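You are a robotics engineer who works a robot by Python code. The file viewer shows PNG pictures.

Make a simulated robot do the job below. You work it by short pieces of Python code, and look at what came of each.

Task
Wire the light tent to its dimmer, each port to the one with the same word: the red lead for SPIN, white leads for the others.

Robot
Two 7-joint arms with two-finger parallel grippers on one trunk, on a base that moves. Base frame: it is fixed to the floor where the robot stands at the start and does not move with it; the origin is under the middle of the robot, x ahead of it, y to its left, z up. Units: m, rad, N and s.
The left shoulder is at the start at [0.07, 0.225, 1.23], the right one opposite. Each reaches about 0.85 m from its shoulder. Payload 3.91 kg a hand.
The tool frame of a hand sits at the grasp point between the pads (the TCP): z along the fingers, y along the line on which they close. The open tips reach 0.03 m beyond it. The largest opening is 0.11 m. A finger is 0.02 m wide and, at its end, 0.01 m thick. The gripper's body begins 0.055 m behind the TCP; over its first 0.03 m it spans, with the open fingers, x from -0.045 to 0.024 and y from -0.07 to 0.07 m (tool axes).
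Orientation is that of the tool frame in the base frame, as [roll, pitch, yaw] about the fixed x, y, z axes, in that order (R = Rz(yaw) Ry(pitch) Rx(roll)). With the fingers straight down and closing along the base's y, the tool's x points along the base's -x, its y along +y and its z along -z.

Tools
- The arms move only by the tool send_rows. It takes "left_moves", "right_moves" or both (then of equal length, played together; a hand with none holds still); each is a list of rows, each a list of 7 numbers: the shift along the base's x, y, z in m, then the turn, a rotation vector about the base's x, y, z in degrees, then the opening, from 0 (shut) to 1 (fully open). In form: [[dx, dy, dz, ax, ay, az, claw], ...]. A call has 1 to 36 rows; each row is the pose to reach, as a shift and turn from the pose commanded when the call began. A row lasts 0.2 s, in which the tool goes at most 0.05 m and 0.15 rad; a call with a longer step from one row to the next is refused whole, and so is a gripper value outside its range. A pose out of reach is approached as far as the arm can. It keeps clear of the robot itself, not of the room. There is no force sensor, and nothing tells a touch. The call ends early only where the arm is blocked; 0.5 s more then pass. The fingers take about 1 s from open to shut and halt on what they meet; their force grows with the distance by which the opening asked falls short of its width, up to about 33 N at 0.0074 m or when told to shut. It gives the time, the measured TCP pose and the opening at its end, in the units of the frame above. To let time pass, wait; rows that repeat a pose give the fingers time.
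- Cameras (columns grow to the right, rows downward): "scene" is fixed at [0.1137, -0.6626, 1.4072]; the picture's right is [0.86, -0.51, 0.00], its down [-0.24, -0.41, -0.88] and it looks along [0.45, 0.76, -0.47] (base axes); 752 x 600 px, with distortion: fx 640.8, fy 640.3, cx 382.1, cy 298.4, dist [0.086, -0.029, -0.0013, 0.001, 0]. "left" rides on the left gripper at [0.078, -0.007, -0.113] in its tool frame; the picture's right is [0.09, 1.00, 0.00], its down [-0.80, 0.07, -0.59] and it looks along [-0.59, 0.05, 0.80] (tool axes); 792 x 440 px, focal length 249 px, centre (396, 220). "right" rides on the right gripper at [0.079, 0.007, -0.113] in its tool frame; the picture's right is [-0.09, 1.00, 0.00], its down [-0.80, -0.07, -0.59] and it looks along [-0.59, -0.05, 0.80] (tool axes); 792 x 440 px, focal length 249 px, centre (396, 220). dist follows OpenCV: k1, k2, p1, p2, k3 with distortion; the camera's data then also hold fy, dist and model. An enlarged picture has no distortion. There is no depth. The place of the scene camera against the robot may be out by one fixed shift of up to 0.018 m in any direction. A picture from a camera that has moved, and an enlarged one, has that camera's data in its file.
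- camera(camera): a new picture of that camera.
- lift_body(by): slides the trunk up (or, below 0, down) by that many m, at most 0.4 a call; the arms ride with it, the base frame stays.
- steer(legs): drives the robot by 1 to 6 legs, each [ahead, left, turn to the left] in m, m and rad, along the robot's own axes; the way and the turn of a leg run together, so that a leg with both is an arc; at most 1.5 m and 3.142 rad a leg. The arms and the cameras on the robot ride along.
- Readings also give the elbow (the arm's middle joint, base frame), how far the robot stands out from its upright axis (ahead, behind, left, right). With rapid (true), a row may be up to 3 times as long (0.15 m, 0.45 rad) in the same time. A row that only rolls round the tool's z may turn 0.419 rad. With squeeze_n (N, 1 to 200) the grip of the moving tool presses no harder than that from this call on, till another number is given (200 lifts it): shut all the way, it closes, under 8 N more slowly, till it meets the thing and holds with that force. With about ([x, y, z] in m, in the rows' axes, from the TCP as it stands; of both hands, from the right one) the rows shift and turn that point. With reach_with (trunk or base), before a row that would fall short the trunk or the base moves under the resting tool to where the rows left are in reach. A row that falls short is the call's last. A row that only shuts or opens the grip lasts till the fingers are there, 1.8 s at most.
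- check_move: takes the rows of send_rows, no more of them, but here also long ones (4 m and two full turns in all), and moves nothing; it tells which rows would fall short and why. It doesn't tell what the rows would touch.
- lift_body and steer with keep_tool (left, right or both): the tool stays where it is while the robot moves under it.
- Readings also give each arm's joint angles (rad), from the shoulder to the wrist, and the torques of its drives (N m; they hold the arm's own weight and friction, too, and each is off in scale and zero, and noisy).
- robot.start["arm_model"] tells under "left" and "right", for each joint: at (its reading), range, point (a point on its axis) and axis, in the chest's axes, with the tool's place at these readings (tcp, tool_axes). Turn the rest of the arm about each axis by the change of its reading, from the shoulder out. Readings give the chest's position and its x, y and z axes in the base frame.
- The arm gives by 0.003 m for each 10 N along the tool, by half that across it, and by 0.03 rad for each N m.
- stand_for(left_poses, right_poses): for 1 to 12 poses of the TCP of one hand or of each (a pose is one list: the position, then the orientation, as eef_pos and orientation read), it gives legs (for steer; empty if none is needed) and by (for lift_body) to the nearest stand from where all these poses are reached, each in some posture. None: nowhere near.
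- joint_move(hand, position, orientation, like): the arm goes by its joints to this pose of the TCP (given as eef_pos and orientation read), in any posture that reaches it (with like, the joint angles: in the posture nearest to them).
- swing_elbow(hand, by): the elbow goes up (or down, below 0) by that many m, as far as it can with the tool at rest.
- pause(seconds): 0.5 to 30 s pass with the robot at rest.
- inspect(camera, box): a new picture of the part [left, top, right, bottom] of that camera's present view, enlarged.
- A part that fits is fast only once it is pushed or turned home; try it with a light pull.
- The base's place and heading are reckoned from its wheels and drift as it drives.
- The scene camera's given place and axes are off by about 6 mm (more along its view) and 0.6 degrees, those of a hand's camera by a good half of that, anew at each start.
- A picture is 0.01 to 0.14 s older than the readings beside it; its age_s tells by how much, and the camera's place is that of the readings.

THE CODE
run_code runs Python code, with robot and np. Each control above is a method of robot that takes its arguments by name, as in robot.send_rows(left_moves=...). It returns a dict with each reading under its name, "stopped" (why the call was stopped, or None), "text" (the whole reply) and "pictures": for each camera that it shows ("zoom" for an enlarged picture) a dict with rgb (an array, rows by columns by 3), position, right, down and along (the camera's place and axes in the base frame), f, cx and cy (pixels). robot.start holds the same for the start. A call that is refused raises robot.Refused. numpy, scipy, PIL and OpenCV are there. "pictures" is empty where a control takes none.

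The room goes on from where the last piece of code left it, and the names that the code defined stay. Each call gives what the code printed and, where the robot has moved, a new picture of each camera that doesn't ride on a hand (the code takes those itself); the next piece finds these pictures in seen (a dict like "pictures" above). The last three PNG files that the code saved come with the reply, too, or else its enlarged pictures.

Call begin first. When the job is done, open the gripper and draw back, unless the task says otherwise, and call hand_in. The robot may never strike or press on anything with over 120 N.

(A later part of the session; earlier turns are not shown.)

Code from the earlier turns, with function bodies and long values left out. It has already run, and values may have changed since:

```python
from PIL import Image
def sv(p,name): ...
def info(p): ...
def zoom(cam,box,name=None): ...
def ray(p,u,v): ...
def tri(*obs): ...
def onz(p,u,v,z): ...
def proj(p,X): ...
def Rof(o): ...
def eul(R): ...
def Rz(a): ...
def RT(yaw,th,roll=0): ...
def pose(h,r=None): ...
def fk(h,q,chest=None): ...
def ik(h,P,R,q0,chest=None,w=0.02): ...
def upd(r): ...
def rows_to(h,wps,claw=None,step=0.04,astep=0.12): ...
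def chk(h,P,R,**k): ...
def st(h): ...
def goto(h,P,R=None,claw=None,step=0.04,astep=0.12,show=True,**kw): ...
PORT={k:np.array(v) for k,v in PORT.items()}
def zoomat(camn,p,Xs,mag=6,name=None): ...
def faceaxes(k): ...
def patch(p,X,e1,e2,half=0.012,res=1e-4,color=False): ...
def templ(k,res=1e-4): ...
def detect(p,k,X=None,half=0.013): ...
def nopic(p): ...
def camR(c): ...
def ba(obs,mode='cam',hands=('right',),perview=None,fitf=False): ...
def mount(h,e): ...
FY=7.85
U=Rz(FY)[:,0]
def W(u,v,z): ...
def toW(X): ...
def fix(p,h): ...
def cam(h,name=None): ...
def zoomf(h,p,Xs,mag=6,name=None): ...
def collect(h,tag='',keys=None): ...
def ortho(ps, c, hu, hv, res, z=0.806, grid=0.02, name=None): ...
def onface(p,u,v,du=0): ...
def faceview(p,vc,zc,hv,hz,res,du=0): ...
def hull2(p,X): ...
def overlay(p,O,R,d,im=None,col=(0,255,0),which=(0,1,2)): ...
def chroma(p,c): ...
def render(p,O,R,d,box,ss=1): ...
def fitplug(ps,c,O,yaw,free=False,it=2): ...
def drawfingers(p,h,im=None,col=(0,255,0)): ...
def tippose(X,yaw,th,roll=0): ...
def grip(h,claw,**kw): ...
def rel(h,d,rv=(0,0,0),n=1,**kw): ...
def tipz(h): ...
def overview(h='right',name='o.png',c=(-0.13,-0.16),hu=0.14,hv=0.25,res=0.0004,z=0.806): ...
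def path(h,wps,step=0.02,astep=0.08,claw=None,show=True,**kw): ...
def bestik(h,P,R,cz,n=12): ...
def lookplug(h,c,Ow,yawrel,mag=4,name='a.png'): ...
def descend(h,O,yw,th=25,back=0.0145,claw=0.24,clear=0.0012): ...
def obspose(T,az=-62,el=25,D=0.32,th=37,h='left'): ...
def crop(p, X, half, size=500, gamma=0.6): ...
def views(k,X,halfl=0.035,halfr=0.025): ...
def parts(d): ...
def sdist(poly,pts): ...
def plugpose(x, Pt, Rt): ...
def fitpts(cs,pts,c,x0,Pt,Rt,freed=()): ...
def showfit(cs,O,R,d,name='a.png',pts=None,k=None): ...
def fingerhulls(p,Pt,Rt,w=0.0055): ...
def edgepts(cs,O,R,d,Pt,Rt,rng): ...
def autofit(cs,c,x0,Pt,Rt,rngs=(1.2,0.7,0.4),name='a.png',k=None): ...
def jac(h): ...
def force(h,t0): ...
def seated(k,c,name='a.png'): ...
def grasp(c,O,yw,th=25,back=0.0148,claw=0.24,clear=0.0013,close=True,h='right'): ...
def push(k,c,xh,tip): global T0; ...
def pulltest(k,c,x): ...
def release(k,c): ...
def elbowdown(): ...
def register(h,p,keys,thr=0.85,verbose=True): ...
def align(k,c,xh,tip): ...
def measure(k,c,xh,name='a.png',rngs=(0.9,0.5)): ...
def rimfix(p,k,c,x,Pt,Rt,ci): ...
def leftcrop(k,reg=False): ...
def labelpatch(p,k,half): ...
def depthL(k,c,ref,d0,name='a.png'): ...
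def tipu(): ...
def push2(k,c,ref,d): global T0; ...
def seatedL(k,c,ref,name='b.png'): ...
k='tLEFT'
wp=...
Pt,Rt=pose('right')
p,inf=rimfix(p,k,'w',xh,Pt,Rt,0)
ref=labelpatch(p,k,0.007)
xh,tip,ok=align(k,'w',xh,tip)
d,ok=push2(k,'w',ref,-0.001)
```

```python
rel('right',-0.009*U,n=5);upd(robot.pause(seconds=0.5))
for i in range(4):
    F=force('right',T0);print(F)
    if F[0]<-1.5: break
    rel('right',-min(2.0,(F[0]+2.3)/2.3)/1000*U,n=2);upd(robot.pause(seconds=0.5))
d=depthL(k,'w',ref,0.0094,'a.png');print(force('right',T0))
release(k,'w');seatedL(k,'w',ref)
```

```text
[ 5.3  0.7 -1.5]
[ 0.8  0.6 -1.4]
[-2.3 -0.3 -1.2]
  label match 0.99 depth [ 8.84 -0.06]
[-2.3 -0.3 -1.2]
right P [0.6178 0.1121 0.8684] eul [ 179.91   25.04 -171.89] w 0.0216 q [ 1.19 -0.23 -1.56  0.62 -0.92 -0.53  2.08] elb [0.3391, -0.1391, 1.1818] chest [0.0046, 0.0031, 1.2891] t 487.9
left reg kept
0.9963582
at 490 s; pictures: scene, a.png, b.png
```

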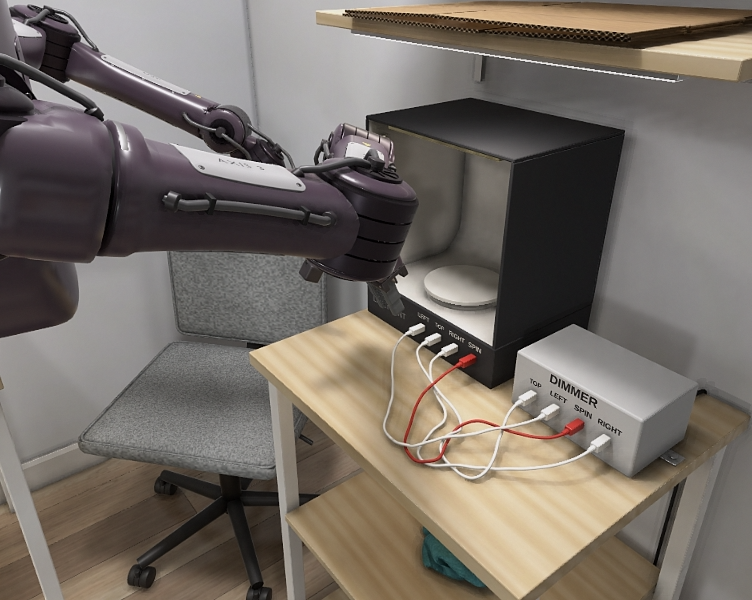

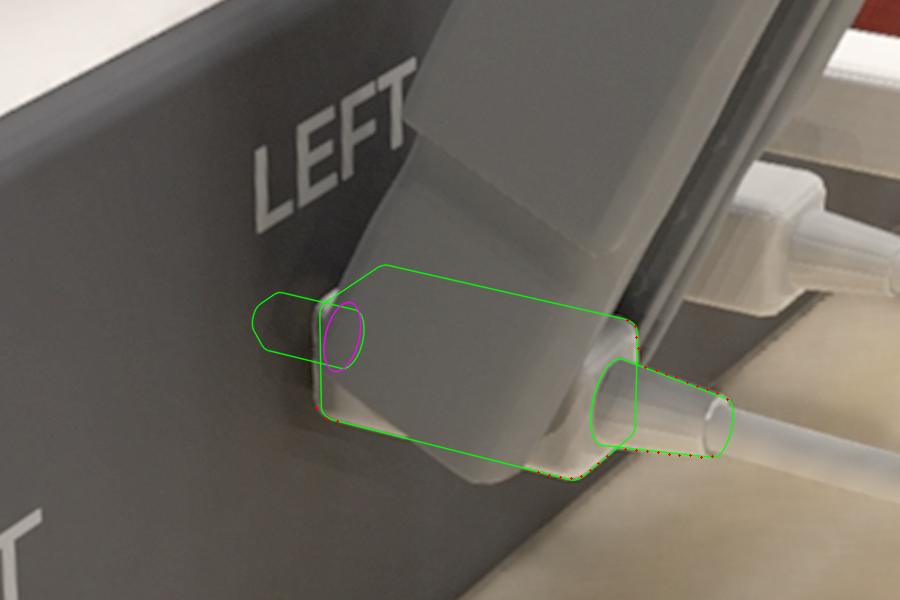

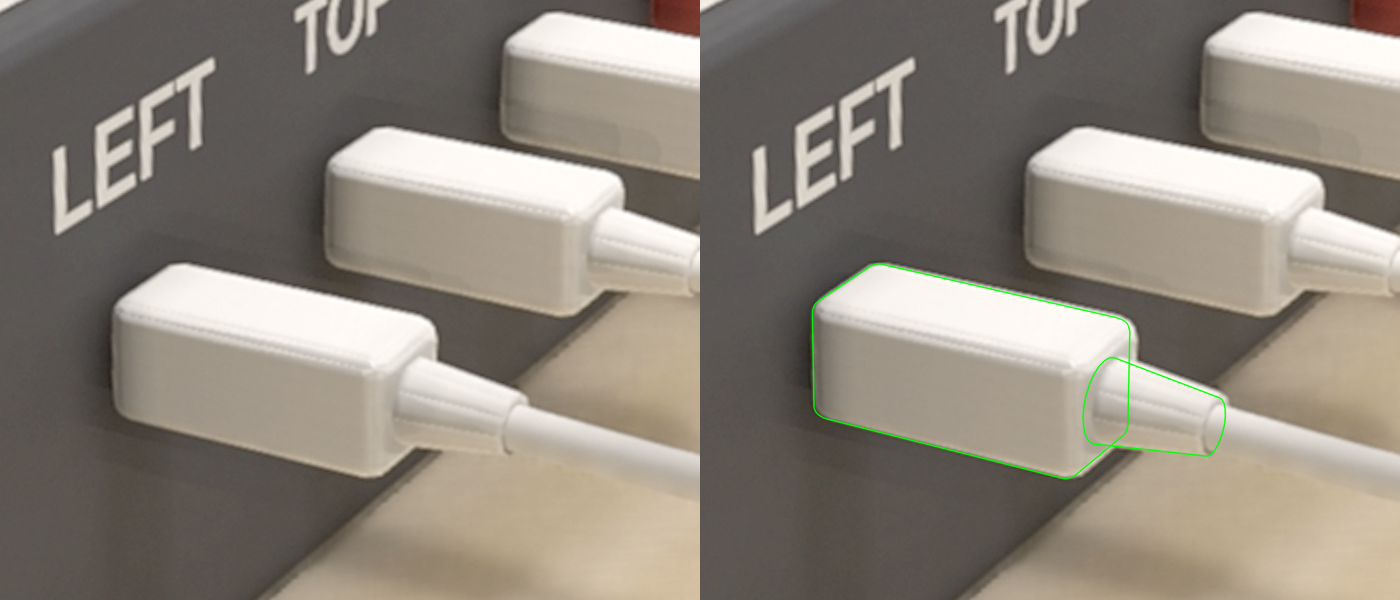

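```python
goto('left',*tippose(W(-0.2,0.28,1.0),FY-50,25),claw=1.0,show=False)
outs=[]
for vc in (-0.035,-0.274):
    goto('right',*tippose(W(-0.045,vc,0.93),FY,22),claw=1.0,step=0.03,show=False);upd(robot.pause(seconds=0.5))
    p=cam('right');z=zoomf('right',p,[W(-0.015,vc,0.846)],3.5)
    outs.append(ortho([p,z],(-0.015,vc),0.04,0.085,0.00014,z=0.8455,grid=0.01))
Image.fromarray(np.vstack(outs)).save('a.png')
goto('right',W(-0.2,-0.15,0.96),RT(FY,15),claw=1.0)
p=cam('right');zs=[fix(zoom('right',[x,y,x+264,y+147]),'right') for y in (110,0) for x in (130,380)]
ortho([p]+zs,(-0.11,-0.15),0.15,0.23,0.0004,z=0.815,grid=0,name='o.png')
```

```text
right P [ 0.4695 -0.0864  0.9567] eul [ 179.74   15.18 -171.94] w 0.11 q [ 1.46  0.58 -1.69  1.86 -1.3  -0.38  2.68] elb [0.3308, -0.373, 1.2607] chest [0.0047, 0.0021, 1.2913] t 498.3
at 498 s; pictures: scene, a.png, o.png
```

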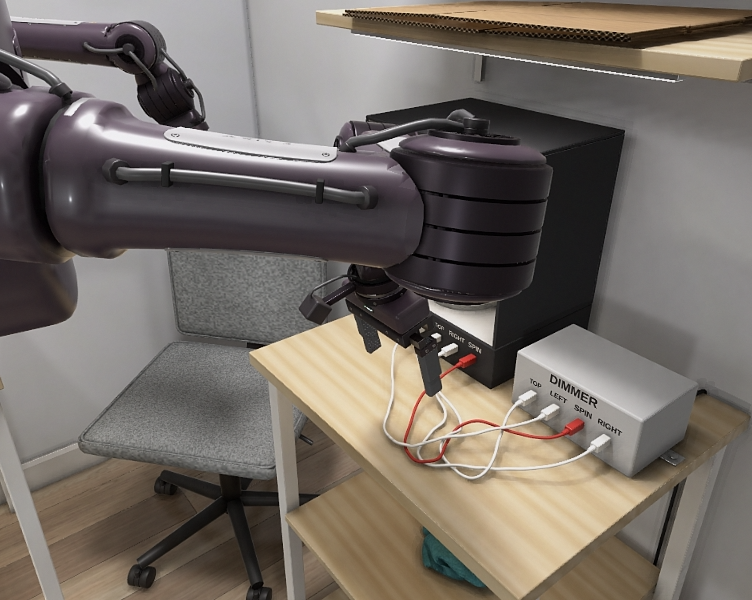

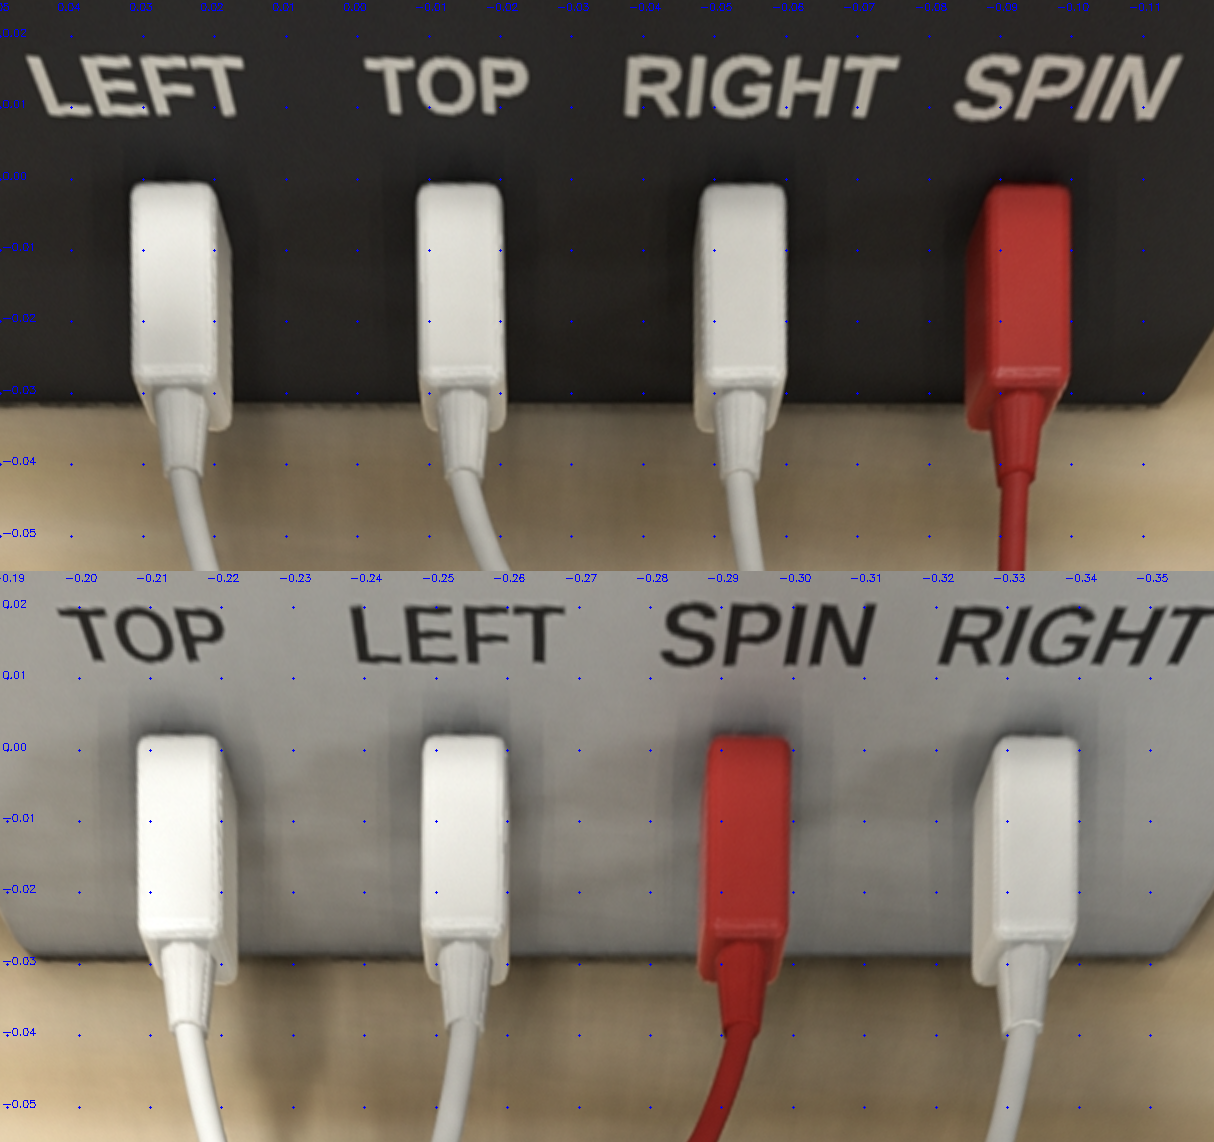

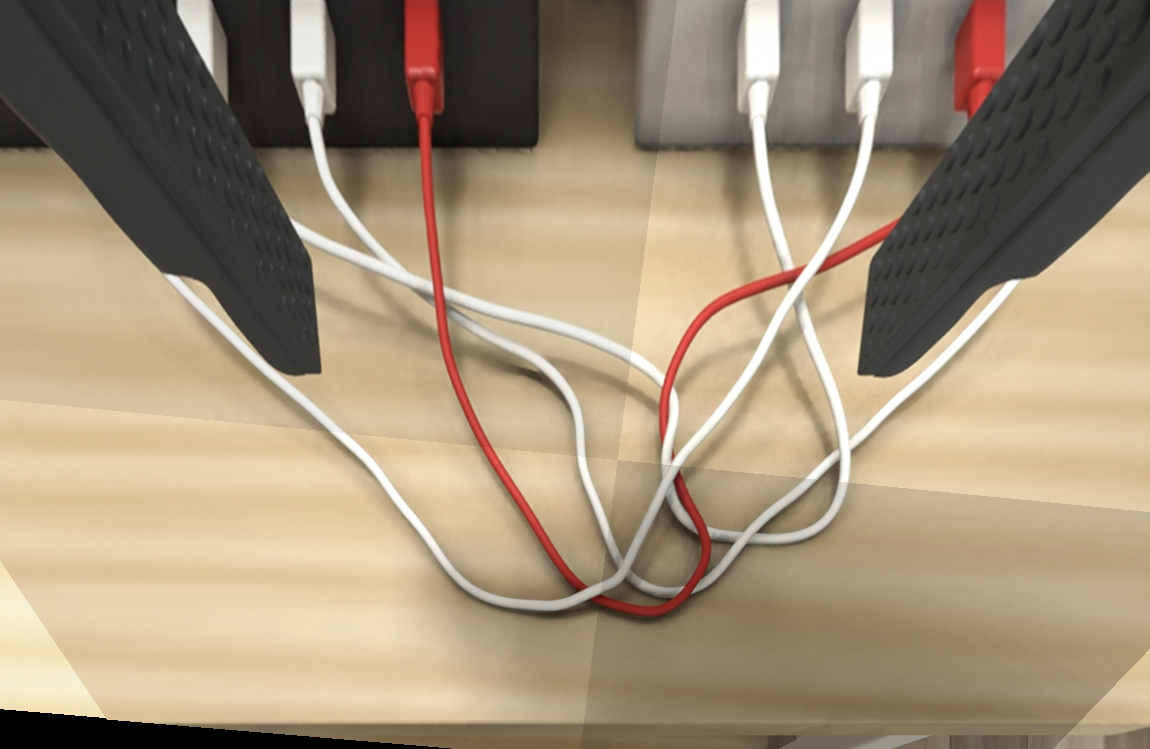

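```python
goto('right',W(-0.21,-0.2,1.22),RT(FY,5),claw=1.0)
goto('left',W(-0.22,0.22,1.15),RT(FY-35,12),claw=1.0)
upd(robot.pause(seconds=3))
z=zoom('scene',[330,280,680,520],'a.png')
```

```text
right P [ 0.4673 -0.137   1.2217] eul [-179.91    5.16 -172.29] w 0.11 q [ 2.52  0.52 -2.14  1.85 -1.28  0.67  2.66] elb [0.2353, -0.3554, 1.5023] chest [0.0036, 0.0006, 1.2893] t 501.0
left P [0.4003 0.2774 1.1475] eul [-179.97   12.03  152.92] w 0.1093 q [ 2.47  1.25 -2.12  2.24 -1.47  0.3   2.06] elb [0.147, 0.5046, 1.3712] chest [0.004, 0.0004, 1.2898] t 502.7
at 506 s; pictures: scene, a.png
```

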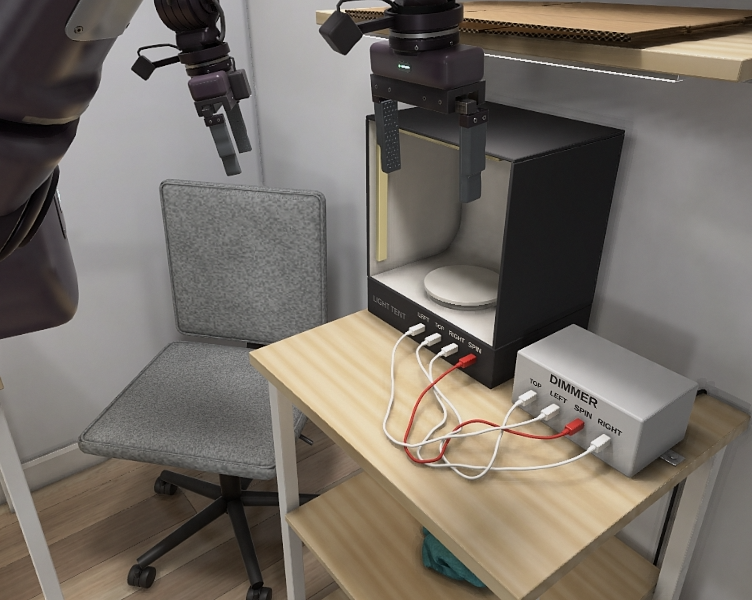

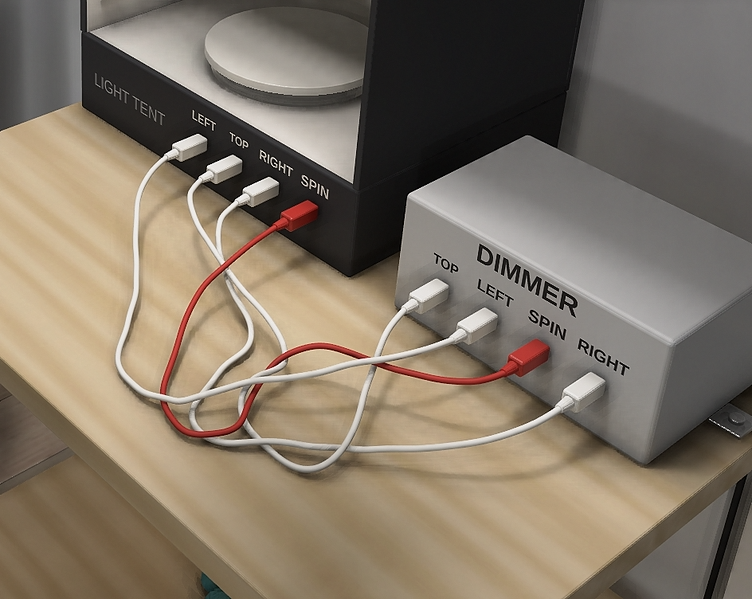

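Request:
hand_in()

```text
Handed in.
```

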